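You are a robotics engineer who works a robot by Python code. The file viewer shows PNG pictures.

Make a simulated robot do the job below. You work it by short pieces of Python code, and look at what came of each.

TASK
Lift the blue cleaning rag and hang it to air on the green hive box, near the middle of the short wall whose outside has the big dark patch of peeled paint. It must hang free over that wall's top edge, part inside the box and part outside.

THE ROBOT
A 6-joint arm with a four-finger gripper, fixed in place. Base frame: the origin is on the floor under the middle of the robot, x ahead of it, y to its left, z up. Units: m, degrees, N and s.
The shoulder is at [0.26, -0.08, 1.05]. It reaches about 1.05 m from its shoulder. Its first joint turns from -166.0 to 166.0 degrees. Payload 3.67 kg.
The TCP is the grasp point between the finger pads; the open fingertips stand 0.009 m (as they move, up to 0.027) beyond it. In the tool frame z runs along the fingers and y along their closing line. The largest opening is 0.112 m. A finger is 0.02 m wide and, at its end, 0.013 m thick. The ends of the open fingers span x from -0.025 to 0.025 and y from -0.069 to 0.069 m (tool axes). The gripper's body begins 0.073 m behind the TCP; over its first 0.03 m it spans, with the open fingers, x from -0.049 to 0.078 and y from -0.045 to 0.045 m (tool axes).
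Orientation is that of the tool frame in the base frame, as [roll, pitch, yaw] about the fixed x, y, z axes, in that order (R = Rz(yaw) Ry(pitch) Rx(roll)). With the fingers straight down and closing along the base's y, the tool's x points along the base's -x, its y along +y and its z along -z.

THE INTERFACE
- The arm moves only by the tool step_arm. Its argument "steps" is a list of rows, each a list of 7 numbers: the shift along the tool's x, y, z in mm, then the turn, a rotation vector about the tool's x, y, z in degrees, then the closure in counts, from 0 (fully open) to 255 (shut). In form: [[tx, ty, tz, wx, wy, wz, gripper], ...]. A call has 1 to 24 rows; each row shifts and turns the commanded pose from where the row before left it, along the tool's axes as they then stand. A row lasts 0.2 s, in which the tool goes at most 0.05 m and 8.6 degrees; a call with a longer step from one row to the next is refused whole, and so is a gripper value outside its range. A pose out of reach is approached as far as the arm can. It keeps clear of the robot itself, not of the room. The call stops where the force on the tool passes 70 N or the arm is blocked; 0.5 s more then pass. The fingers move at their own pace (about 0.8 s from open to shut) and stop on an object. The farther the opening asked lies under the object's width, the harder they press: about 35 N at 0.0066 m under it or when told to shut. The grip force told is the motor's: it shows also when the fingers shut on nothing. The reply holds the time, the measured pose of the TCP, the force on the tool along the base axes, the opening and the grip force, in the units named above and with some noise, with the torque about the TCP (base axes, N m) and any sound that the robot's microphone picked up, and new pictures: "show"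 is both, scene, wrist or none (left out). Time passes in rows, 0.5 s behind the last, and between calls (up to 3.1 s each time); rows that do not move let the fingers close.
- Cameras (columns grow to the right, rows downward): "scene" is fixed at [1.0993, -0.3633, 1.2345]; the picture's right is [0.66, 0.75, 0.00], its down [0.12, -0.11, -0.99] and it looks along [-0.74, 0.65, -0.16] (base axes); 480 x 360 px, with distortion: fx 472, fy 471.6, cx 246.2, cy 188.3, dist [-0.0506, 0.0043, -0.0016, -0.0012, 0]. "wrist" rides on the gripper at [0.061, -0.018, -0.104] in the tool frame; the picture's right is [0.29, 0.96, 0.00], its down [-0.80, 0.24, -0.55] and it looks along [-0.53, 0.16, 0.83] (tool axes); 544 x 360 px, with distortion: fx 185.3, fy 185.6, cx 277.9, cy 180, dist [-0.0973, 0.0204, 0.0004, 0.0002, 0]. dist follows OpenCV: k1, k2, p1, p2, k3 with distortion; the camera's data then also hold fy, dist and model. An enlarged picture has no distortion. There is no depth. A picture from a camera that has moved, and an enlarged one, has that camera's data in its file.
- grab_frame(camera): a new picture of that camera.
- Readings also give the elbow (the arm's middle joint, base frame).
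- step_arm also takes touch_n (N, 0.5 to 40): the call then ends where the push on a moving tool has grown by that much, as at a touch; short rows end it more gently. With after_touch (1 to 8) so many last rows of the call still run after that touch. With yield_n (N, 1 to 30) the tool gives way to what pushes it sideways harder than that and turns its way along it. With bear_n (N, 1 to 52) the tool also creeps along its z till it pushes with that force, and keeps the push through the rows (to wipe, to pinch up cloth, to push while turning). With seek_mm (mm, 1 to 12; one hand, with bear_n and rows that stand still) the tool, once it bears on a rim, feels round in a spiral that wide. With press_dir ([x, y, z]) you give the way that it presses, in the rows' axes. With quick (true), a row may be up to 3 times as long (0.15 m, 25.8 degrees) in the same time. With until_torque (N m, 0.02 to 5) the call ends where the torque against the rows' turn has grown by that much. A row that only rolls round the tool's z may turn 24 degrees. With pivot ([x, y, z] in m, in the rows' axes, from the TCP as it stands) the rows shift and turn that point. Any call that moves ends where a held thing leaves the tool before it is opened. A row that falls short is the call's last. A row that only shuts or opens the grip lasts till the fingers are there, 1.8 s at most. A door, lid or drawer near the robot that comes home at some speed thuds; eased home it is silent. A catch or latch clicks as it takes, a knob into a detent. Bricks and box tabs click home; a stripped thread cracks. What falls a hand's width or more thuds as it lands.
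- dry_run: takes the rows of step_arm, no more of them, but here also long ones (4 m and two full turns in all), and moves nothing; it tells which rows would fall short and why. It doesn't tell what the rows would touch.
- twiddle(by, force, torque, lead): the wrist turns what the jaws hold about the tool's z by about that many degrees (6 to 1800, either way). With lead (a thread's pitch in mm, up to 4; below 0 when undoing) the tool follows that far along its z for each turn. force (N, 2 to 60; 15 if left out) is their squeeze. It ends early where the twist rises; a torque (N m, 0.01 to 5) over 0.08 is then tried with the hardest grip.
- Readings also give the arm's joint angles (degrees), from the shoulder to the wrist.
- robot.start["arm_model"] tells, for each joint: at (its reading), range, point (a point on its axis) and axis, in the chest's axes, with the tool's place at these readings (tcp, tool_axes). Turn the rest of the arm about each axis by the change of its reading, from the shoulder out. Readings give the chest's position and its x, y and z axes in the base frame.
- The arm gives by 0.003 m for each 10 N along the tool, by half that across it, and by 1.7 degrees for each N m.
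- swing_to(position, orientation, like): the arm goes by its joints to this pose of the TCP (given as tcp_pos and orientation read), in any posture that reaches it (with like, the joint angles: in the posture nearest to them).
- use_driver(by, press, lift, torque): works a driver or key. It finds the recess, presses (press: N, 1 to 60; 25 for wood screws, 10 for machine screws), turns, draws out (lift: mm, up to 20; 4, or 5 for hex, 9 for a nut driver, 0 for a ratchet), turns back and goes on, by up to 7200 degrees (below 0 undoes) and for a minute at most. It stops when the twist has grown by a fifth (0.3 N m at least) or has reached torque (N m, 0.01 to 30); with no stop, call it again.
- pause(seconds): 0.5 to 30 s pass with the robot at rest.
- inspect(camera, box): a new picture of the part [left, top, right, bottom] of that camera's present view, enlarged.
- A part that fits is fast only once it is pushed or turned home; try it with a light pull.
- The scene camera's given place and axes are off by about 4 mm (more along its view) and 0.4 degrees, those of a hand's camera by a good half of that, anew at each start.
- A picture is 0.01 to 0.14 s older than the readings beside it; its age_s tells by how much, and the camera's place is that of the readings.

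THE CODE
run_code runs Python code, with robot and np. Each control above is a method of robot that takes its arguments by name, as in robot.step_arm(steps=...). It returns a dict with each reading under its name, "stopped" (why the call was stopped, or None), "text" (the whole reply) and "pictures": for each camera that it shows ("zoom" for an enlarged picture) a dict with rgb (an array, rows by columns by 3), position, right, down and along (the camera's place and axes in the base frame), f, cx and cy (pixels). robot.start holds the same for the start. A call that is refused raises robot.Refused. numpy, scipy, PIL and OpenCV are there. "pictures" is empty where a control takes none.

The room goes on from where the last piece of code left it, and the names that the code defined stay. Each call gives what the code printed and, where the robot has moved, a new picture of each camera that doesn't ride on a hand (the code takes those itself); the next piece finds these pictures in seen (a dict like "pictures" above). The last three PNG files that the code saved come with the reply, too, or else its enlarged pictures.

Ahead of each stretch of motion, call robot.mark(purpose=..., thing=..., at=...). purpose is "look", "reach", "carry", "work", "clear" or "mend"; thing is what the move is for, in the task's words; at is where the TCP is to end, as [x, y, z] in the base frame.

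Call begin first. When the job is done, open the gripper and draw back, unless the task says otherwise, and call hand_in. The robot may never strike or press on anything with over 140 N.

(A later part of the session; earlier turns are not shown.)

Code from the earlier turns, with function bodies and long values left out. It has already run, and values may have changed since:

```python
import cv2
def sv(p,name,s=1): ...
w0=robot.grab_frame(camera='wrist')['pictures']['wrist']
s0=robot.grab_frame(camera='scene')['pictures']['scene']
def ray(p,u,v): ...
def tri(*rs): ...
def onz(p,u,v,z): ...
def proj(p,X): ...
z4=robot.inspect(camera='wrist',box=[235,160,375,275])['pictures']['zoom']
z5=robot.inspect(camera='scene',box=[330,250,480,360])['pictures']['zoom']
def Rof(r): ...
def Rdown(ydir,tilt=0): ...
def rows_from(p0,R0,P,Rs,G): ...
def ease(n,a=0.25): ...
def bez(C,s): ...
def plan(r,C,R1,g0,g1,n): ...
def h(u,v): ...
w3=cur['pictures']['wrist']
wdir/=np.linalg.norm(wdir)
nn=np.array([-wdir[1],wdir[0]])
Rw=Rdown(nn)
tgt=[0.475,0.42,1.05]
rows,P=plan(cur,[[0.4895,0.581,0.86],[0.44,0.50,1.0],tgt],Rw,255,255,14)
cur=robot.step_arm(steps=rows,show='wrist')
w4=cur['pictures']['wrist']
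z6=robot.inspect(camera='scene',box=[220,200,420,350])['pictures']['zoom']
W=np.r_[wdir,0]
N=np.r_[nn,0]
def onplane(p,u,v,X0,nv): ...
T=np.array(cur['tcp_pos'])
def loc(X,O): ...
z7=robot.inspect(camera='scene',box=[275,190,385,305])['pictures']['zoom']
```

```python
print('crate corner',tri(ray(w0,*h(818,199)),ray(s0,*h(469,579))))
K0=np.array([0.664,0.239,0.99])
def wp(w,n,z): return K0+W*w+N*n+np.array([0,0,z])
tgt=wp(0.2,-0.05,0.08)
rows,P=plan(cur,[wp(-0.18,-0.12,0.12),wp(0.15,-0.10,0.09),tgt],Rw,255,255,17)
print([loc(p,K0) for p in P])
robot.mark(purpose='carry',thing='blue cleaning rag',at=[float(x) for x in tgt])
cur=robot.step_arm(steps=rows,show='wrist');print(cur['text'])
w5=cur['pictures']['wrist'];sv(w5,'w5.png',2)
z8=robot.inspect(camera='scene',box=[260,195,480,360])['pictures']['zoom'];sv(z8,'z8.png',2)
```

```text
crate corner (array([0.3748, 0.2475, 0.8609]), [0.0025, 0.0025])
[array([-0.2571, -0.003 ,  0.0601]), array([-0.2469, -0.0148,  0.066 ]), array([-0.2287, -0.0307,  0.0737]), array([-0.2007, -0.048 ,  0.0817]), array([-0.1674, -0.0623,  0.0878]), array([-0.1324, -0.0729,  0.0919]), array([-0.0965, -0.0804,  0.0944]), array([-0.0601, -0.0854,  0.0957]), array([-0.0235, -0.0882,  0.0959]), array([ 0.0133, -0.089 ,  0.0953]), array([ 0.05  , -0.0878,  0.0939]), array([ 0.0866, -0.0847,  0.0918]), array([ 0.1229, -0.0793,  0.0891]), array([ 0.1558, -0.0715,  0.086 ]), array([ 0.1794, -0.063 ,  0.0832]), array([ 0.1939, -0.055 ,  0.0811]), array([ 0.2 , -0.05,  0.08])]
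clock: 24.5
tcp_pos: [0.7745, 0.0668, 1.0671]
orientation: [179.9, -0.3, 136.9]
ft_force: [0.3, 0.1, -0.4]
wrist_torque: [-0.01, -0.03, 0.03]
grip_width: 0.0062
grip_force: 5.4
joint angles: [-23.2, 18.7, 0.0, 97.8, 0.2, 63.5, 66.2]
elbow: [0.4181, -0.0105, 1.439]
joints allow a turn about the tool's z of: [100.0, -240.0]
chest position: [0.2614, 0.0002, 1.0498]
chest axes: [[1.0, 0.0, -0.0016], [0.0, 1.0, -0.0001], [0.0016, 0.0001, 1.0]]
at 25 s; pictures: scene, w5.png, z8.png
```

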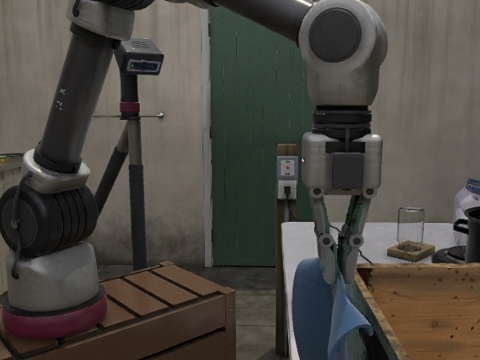

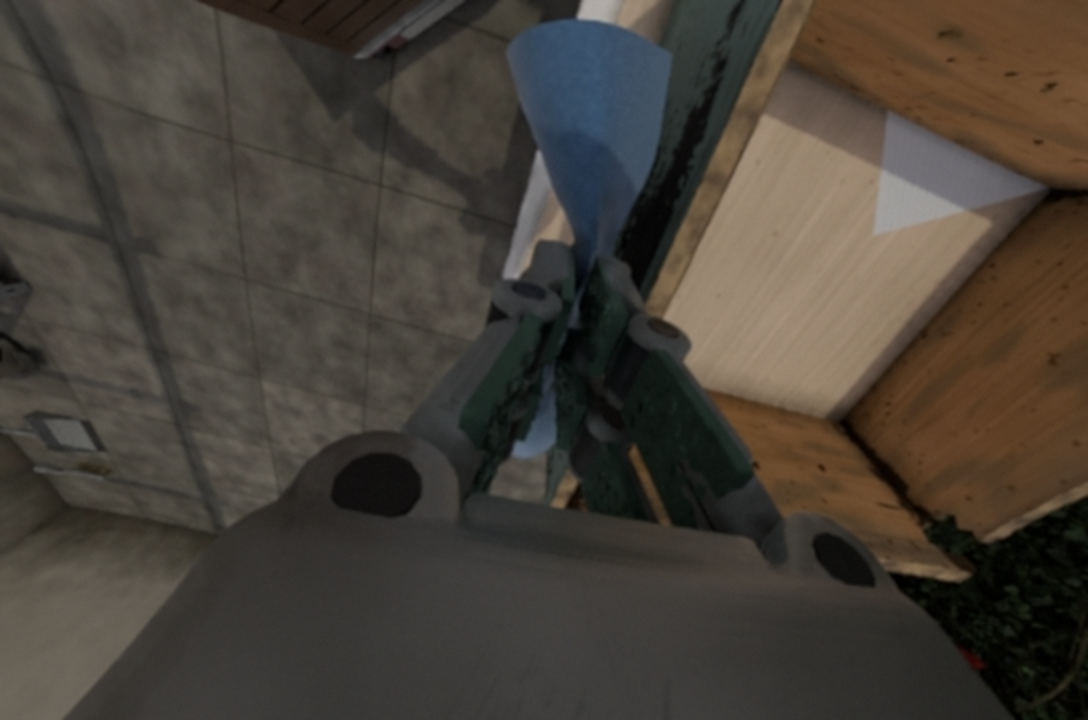

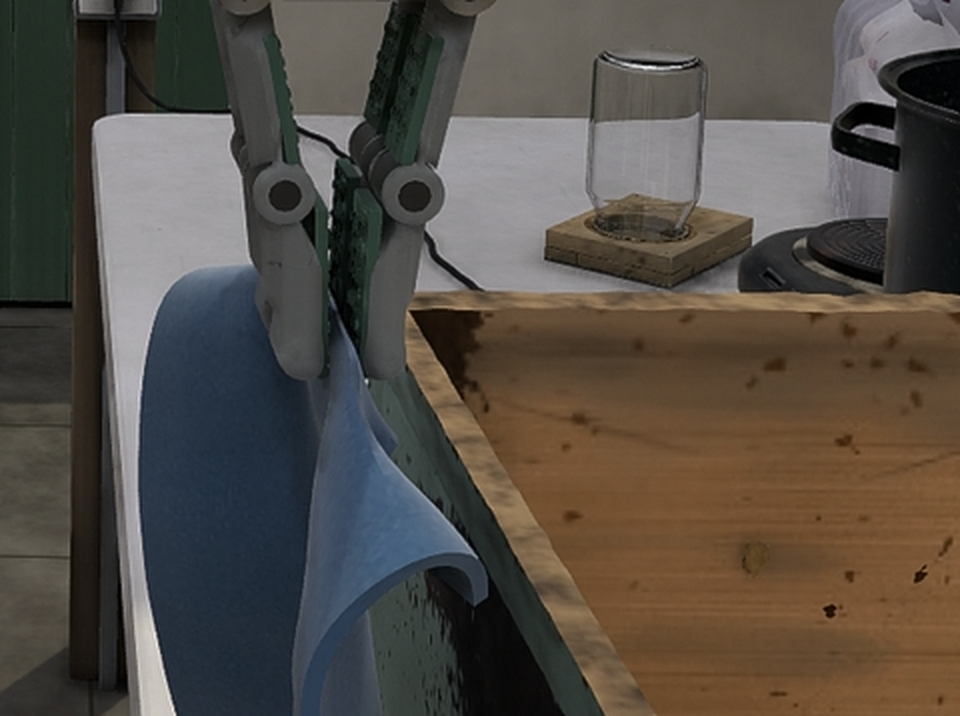

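```python
print('tcp',loc(cur['tcp_pos'],K0))
for z in (0.98,0.99,1.0):
    print(z,'wrist outer',[loc(onz(w5,*h(*q),z),K0) for q in [(783,0),(720,140),(648,305),(552,505)]])
    print('   inner',[loc(onz(w5,*h(*q),z),K0) for q in [(812,0),(750,140),(664,312)]])
    print('   scene outer',[loc(onz(z5,*h(*q),z),K0) for q in [(106,92),(200,275),(300,455),(447,714)]])
    print('   scene inner',[loc(onz(z5,*h(*q),z),K0) for q in [(158,118),(300,350),(523,714)]])
    print('   w0 outer',[loc(onz(z4,*h(*q),z),K0) for q in [(328,554),(560,470),(778,394)]])
    print('   far top',[loc(onz(w5,*h(*q),z),K0) for q in [(970,577),(985,540),(1087,487)]])
print('floor',[loc(onz(w5,*h(*q),0.753),K0) for q in [(790,62),(1050,190),(838,420),(705,388)]])
T=np.array(cur['tcp_pos'])
print('tips',[loc(onplane(z8,*h(*q),T+W*0.025,W),T) for q in [(303,379),(385,379)]])
```

```text
tcp [ 0.1983 -0.0503  0.0771]
0.98 wrist outer [array([ 0.0653,  0.0031, -0.01  ]), array([ 0.12 ,  0.003, -0.01 ]), array([ 0.2078,  0.0046, -0.01  ]), array([ 0.4012,  0.0041, -0.01  ])]
   inner [array([ 0.0614,  0.0146, -0.01  ]), array([ 0.1152,  0.0166, -0.01  ]), array([ 0.2092,  0.0153, -0.01  ])]
   scene outer [array([-0.0305,  0.0057, -0.01  ]), array([ 0.0977,  0.0033, -0.01  ]), array([ 0.189 ,  0.0032, -0.01  ]), array([ 0.2839,  0.0035, -0.01  ])]
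   scene inner [array([-0.0097,  0.0155, -0.01  ]), array([ 0.1387,  0.0157, -0.01  ]), array([ 0.2836,  0.0159, -0.01  ])]
   w0 outer [array([ 0.3052,  0.0122, -0.01  ]), array([ 0.1719,  0.0122, -0.01  ]), array([ 0.062 ,  0.0141, -0.01  ])]
   far top [array([ 0.4189,  0.5476, -0.01  ]), array([ 0.3493,  0.482 , -0.01  ]), array([ 0.252 ,  0.4839, -0.01  ])]
0.99 wrist outer [array([ 0.069 , -0.0007,  0.    ]), array([ 0.1209, -0.0009,  0.    ]), array([0.2042, 0.0007, 0.    ]), array([3.876e-01, 2.000e-04, 0.000e+00])]
   inner [array([0.0654, 0.0101, 0.    ]), array([0.1164, 0.012 , 0.    ]), array([0.2055, 0.0109, 0.    ])]
   scene outer [array([-0.0007, -0.0001,  0.    ]), array([ 0.1225, -0.0024,  0.    ]), array([ 0.2103, -0.0026,  0.    ]), array([ 0.3015, -0.0023,  0.    ])]
   scene inner [array([0.0194, 0.0093, 0.    ]), array([0.1619, 0.0095, 0.    ]), array([0.3011, 0.0097, 0.    ])]
   w0 outer [array([2.975e-01, 2.000e-04, 0.000e+00]), array([0.168 , 0.0002, 0.    ]), array([0.0611, 0.0021, 0.    ])]
   far top [array([0.4043, 0.5155, 0.    ]), array([0.3384, 0.4533, 0.    ]), array([0.2461, 0.455 , 0.    ])]
1.0 wrist outer [array([ 0.0728, -0.0046,  0.01  ]), array([ 0.1219, -0.0047,  0.01  ]), array([ 0.2005, -0.0033,  0.01  ]), array([ 0.3739, -0.0037,  0.01  ])]
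   inner [array([0.0694, 0.0056, 0.01  ]), array([0.1176, 0.0075, 0.01  ]), array([0.2018, 0.0064, 0.01  ])]
   scene outer [array([ 0.0292, -0.0059,  0.01  ]), array([ 0.1472, -0.0081,  0.01  ]), array([ 0.2315, -0.0083,  0.01  ]), array([ 0.319, -0.008,  0.01 ])]
   scene inner [array([0.0484, 0.003 , 0.01  ]), array([0.1851, 0.0032, 0.01  ]), array([0.3187, 0.0034, 0.01  ])]
   w0 outer [array([ 0.2899, -0.0119,  0.01  ]), array([ 0.1641, -0.0118,  0.01  ]), array([ 0.0602, -0.0099,  0.01  ])]
   far top [array([0.3897, 0.4834, 0.01  ]), array([0.3274, 0.4245, 0.01  ]), array([0.2401, 0.4262, 0.01  ])]
floor [array([ 0.0168,  0.1228, -0.237 ]), array([ 0.0169,  0.4821, -0.237 ]), array([ 0.3817,  0.4783, -0.237 ]), array([ 0.386 ,  0.2288, -0.237 ])]
tips [array([ 0.025 , -0.0111, -0.0259]), array([ 0.025 ,  0.0104, -0.0256])]
at 25 s; pictures: none, as the robot has not moved
```

```python
Lt=0.024
R0=Rof(cur);tip0=np.array(cur['tcp_pos'])+R0.apply([0,0,Lt])
n=14;s=ease(n)
tips=bez([tip0,wp(0.2,0.02,0.072),wp(0.2,0.068,0.058),wp(0.2,0.060,-0.003)],s)
tilt=25*np.clip((s-0.25)/0.75,0,1)
Rs=[Rdown(nn,t) for t in tilt]
P=[t-R.apply([0,0,Lt]) for t,R in zip(tips,Rs)]
print([loc(t,K0)[1:] for t in tips])
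rows=rows_from(cur['tcp_pos'],R0,P,Rs,[255]*n)
d=robot.dry_run(steps=rows);print(d['text'])
if 'every row is in reach' in d['text']:
    robot.mark(purpose='carry',thing='blue cleaning rag',at=[float(x) for x in P[-1]])
    cur=robot.step_arm(steps=rows,show='wrist');print(cur['text'])
    w6=cur['pictures']['wrist'];sv(w6,'w6.png',2)
    z9=robot.inspect(camera='scene',box=[300,225,480,360])['pictures']['zoom'];sv(z9,'z9.png',2)
```

```text
[array([-0.047,  0.054]), array([-0.0399,  0.0557]), array([-0.0288,  0.058 ]), array([-0.0151,  0.06  ]), array([-0.0013,  0.0609]), array([0.0125, 0.0604]), array([0.0261, 0.0579]), array([0.0389, 0.0527]), array([0.0496, 0.044 ]), array([0.0569, 0.0323]), array([0.0603, 0.0189]), array([0.0608, 0.0076]), array([0.0604, 0.0003]), array([ 0.06 , -0.003])]
every row is in reach
clock: 28.9
tcp_pos: [0.8576, 0.1521, 1.0105]
orientation: [-155.0, 0.3, 136.7]
ft_force: [-0.6, 0.1, 0.1]
wrist_torque: [0.04, -0.04, -0.01]
grip_width: 0.0062
grip_force: 4.9
joint angles: [-30.0, 50.5, 0.0, 56.3, -7.3, 97.0, 74.1]
elbow: [0.5655, 0.0983, 1.2904]
joints allow a turn about the tool's z of: [90.0, -240.0]
chest position: [0.2617, 0.0007, 1.0498]
chest axes: [[1.0, 0.0, -0.0018], [0.0, 1.0, -0.0006], [0.0018, 0.0006, 1.0]]
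at 29 s; pictures: scene, w6.png, z9.png
```

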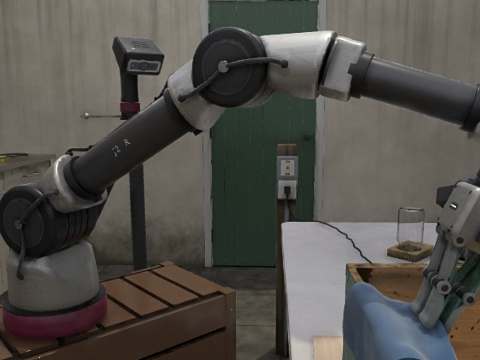

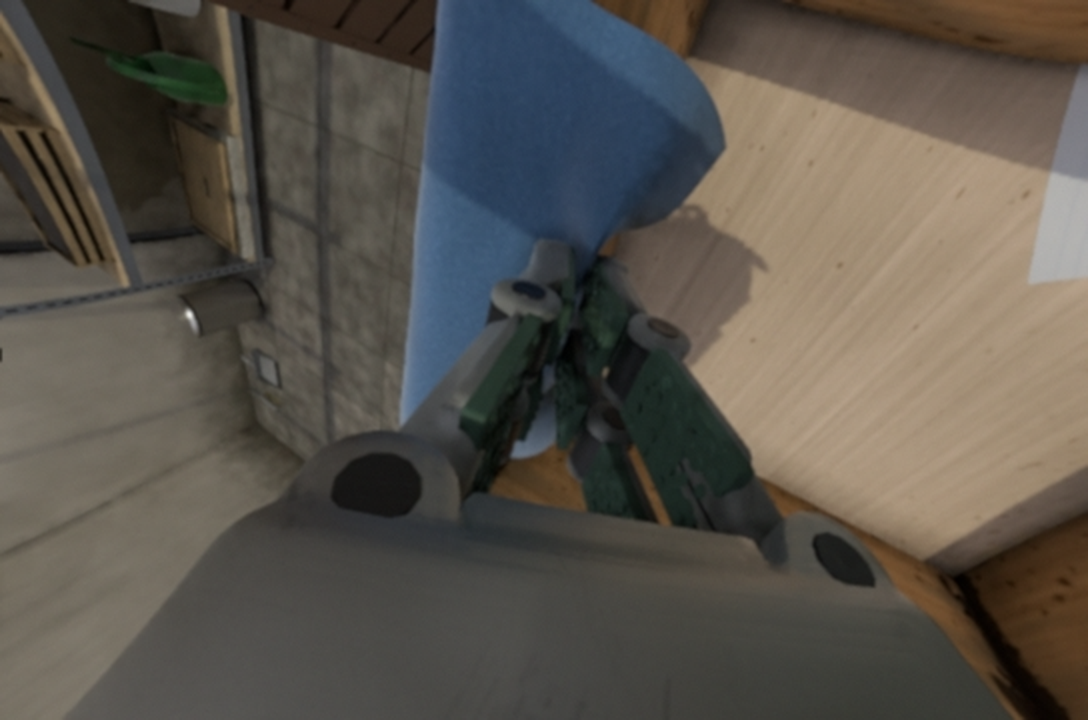

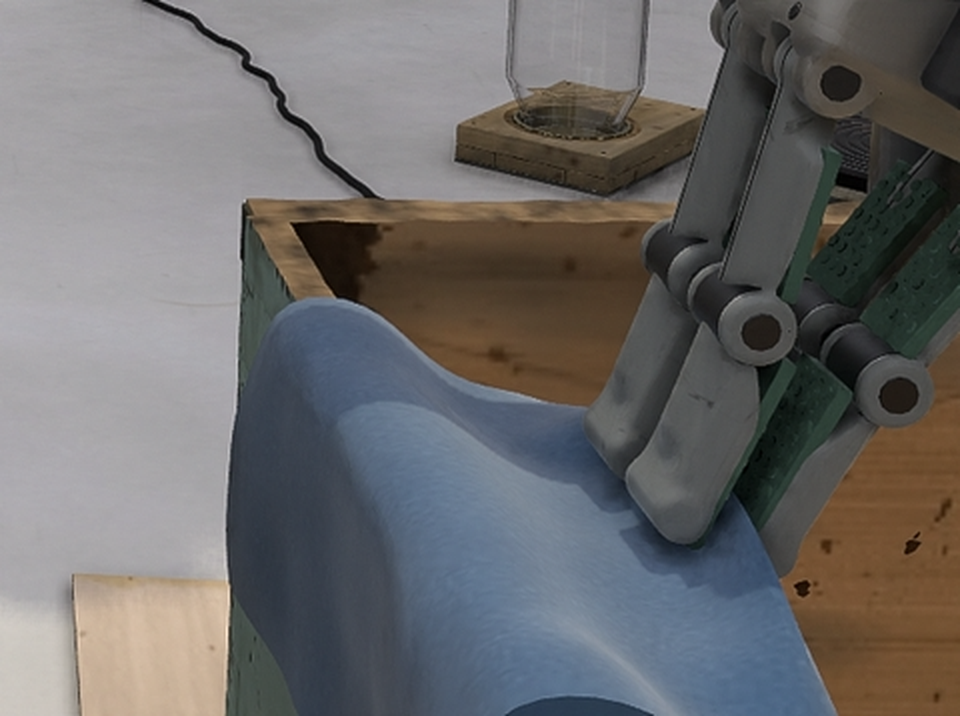

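```python
for q in [(320,298),(232,596),(288,690),(470,385)]:
    print(q,[loc(onplane(z9,*h(*q),wp(w,0,0),W),K0) for w in (0.095,0.105,0.12,0.15)])
print(loc(np.array(cur['tcp_pos'])+Rof(cur).apply([0,0,Lt]),K0))
```

```text
(320, 298) [array([0.095, 0.002, 0.005]), array([ 0.105 , -0.0003,  0.0088]), array([ 0.12  , -0.0037,  0.0144]), array([ 0.15  , -0.0105,  0.0257])]
(232, 596) [array([ 0.095 , -0.0189, -0.0822]), array([ 0.105 , -0.0208, -0.077 ]), array([ 0.12  , -0.0237, -0.0693]), array([ 0.15  , -0.0296, -0.0539])]
(288, 690) [array([ 0.095 , -0.0023, -0.1102]), array([ 0.105 , -0.0045, -0.1046]), array([ 0.12  , -0.0078, -0.0962]), array([ 0.15  , -0.0145, -0.0794])]
(470, 385) [array([ 0.095 ,  0.0437, -0.0195]), array([ 0.105 ,  0.0408, -0.0154]), array([ 0.12  ,  0.0364, -0.0091]), array([0.15  , 0.0276, 0.0034])]
[ 0.2008  0.0586 -0.0013]
at 29 s; pictures: none, as the robot has not moved
```

```python
tgt=wp(0.2,0.03,0.17)
robot.mark(purpose='clear',thing='blue cleaning rag',at=[float(x) for x in tgt])
T=np.array(cur['tcp_pos']);back=Rof(cur).apply([0,0,-1])
rows,P=plan(cur,[T+back*0.07,tgt],Rw,150,0,9)
for i,gv in enumerate([150,150,150,130,90,45,0,0,0]): rows[i][6]=gv
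cur=robot.step_arm(steps=[[0,0,0,0,0,0,150]]+rows,show='wrist');print(cur['text'])
w7=cur['pictures']['wrist'];sv(w7,'w7.png',2)
z10=robot.inspect(camera='scene',box=[300,225,480,360])['pictures']['zoom'];sv(z10,'z10.png',2)
```

```text
clock: 32.0
tcp_pos: [0.8299, 0.1223, 1.1605]
orientation: [-179.8, -0.2, 136.8]
ft_force: [0.4, -0.3, 1.5]
wrist_torque: [-0.01, 0.02, 0.02]
grip_width: 0.1117
grip_force: 0.1
joint angles: [-26.1, 26.1, 0.0, 72.1, 0.0, 82.0, 69.3]
elbow: [0.4599, 0.0194, 1.4113]
joints allow a turn about the tool's z of: [100.0, -240.0]
chest position: [0.2615, 0.0003, 1.0498]
chest axes: [[1.0, 0.0001, -0.0016], [-0.0001, 1.0, -0.0002], [0.0016, 0.0002, 1.0]]
at 32 s; pictures: scene, w7.png, z10.png
```

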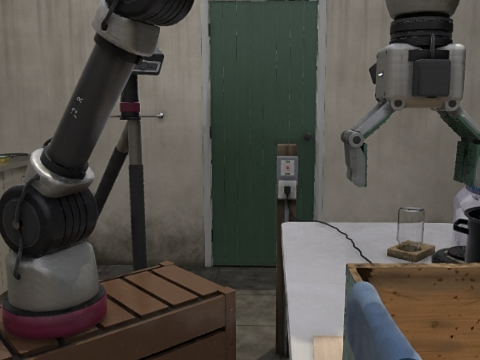

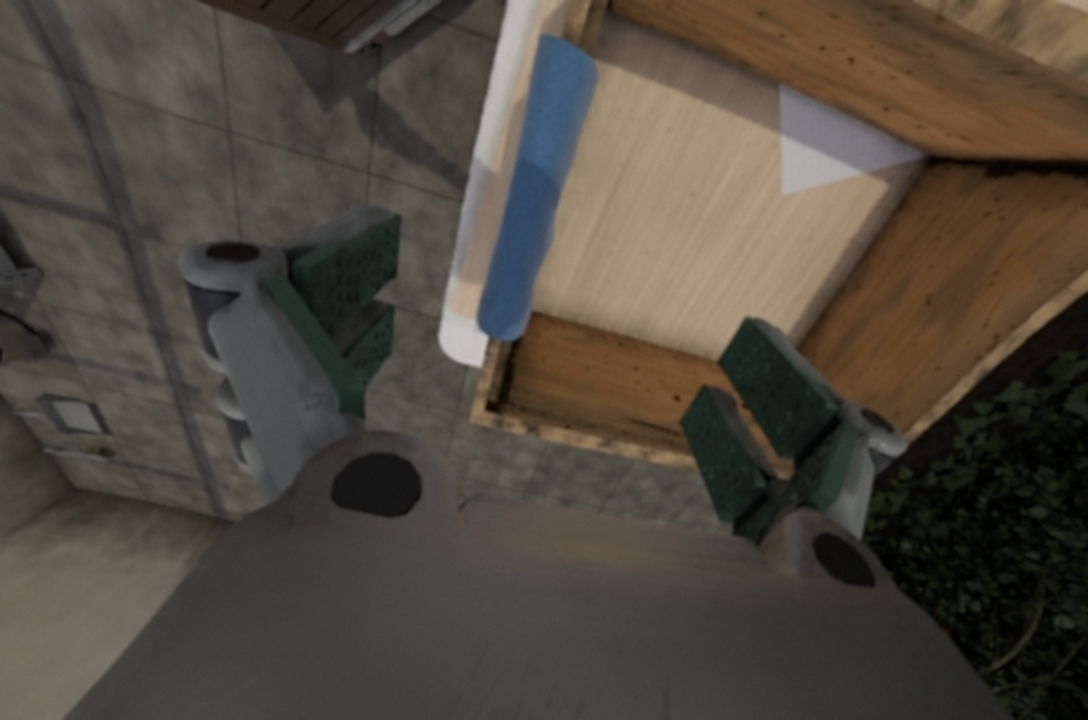

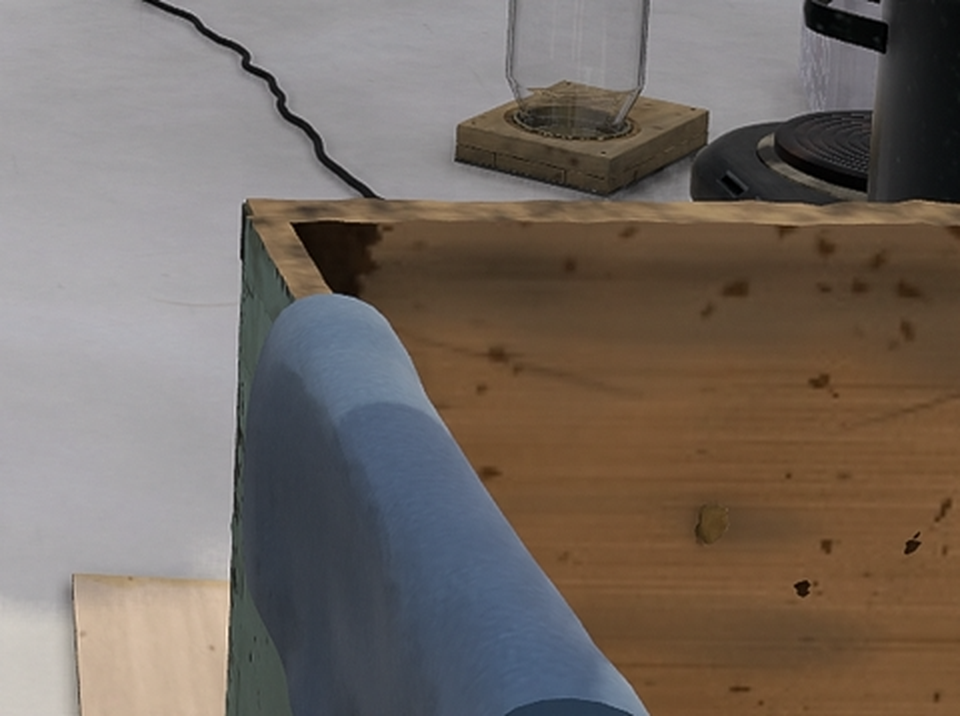

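```python
r=robot.pause(seconds=2)
z11=robot.inspect(camera='scene',box=[300,225,480,360])['pictures']['zoom'];sv(z11,'z11.png',2)
z12=robot.inspect(camera='wrist',box=[190,0,350,220])['pictures']['zoom'];sv(z12,'z12.png',2)
print('rag ends',[loc(onz(w7,*h(*q),0.993),K0) for q in [(568,40),(503,340)]],'box corner',loc(onz(w7,*h(471,423),0.99),K0))
print('outer hem',loc(onplane(z11,*h(250,597),wp(0.1,0,0),W),K0))
print('change',np.abs(cv2.blur(z11['rgb'].astype(float),(5,5))-cv2.blur(z10['rgb'].astype(float),(5,5))).max())
```

```text
rag ends [array([0.0951, 0.004 , 0.003 ]), array([0.3056, 0.0125, 0.003 ])] box corner [0.4115 0.0016 0.    ]
outer hem [ 0.1    -0.0149 -0.0798]
change 5.719999999999999
at 34 s; pictures: scene, z11.png, z12.png
```

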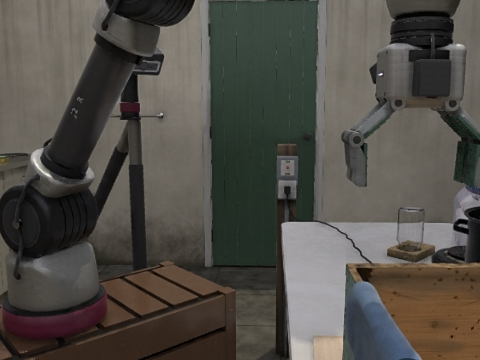

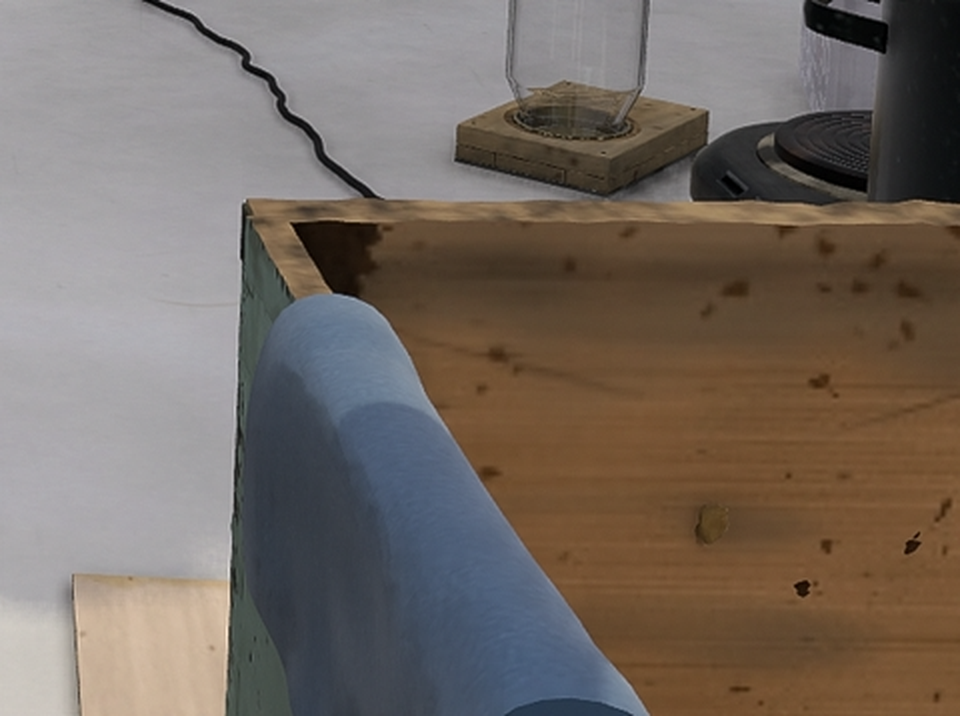

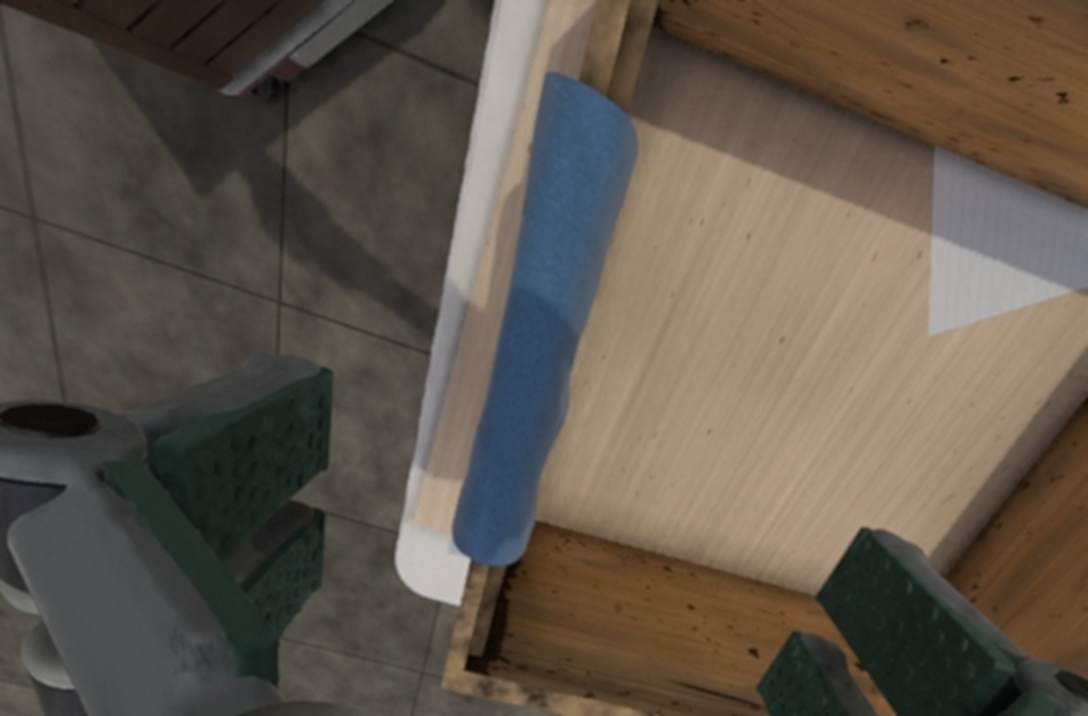

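Request:
hand_in()

```text
Handed in.
```

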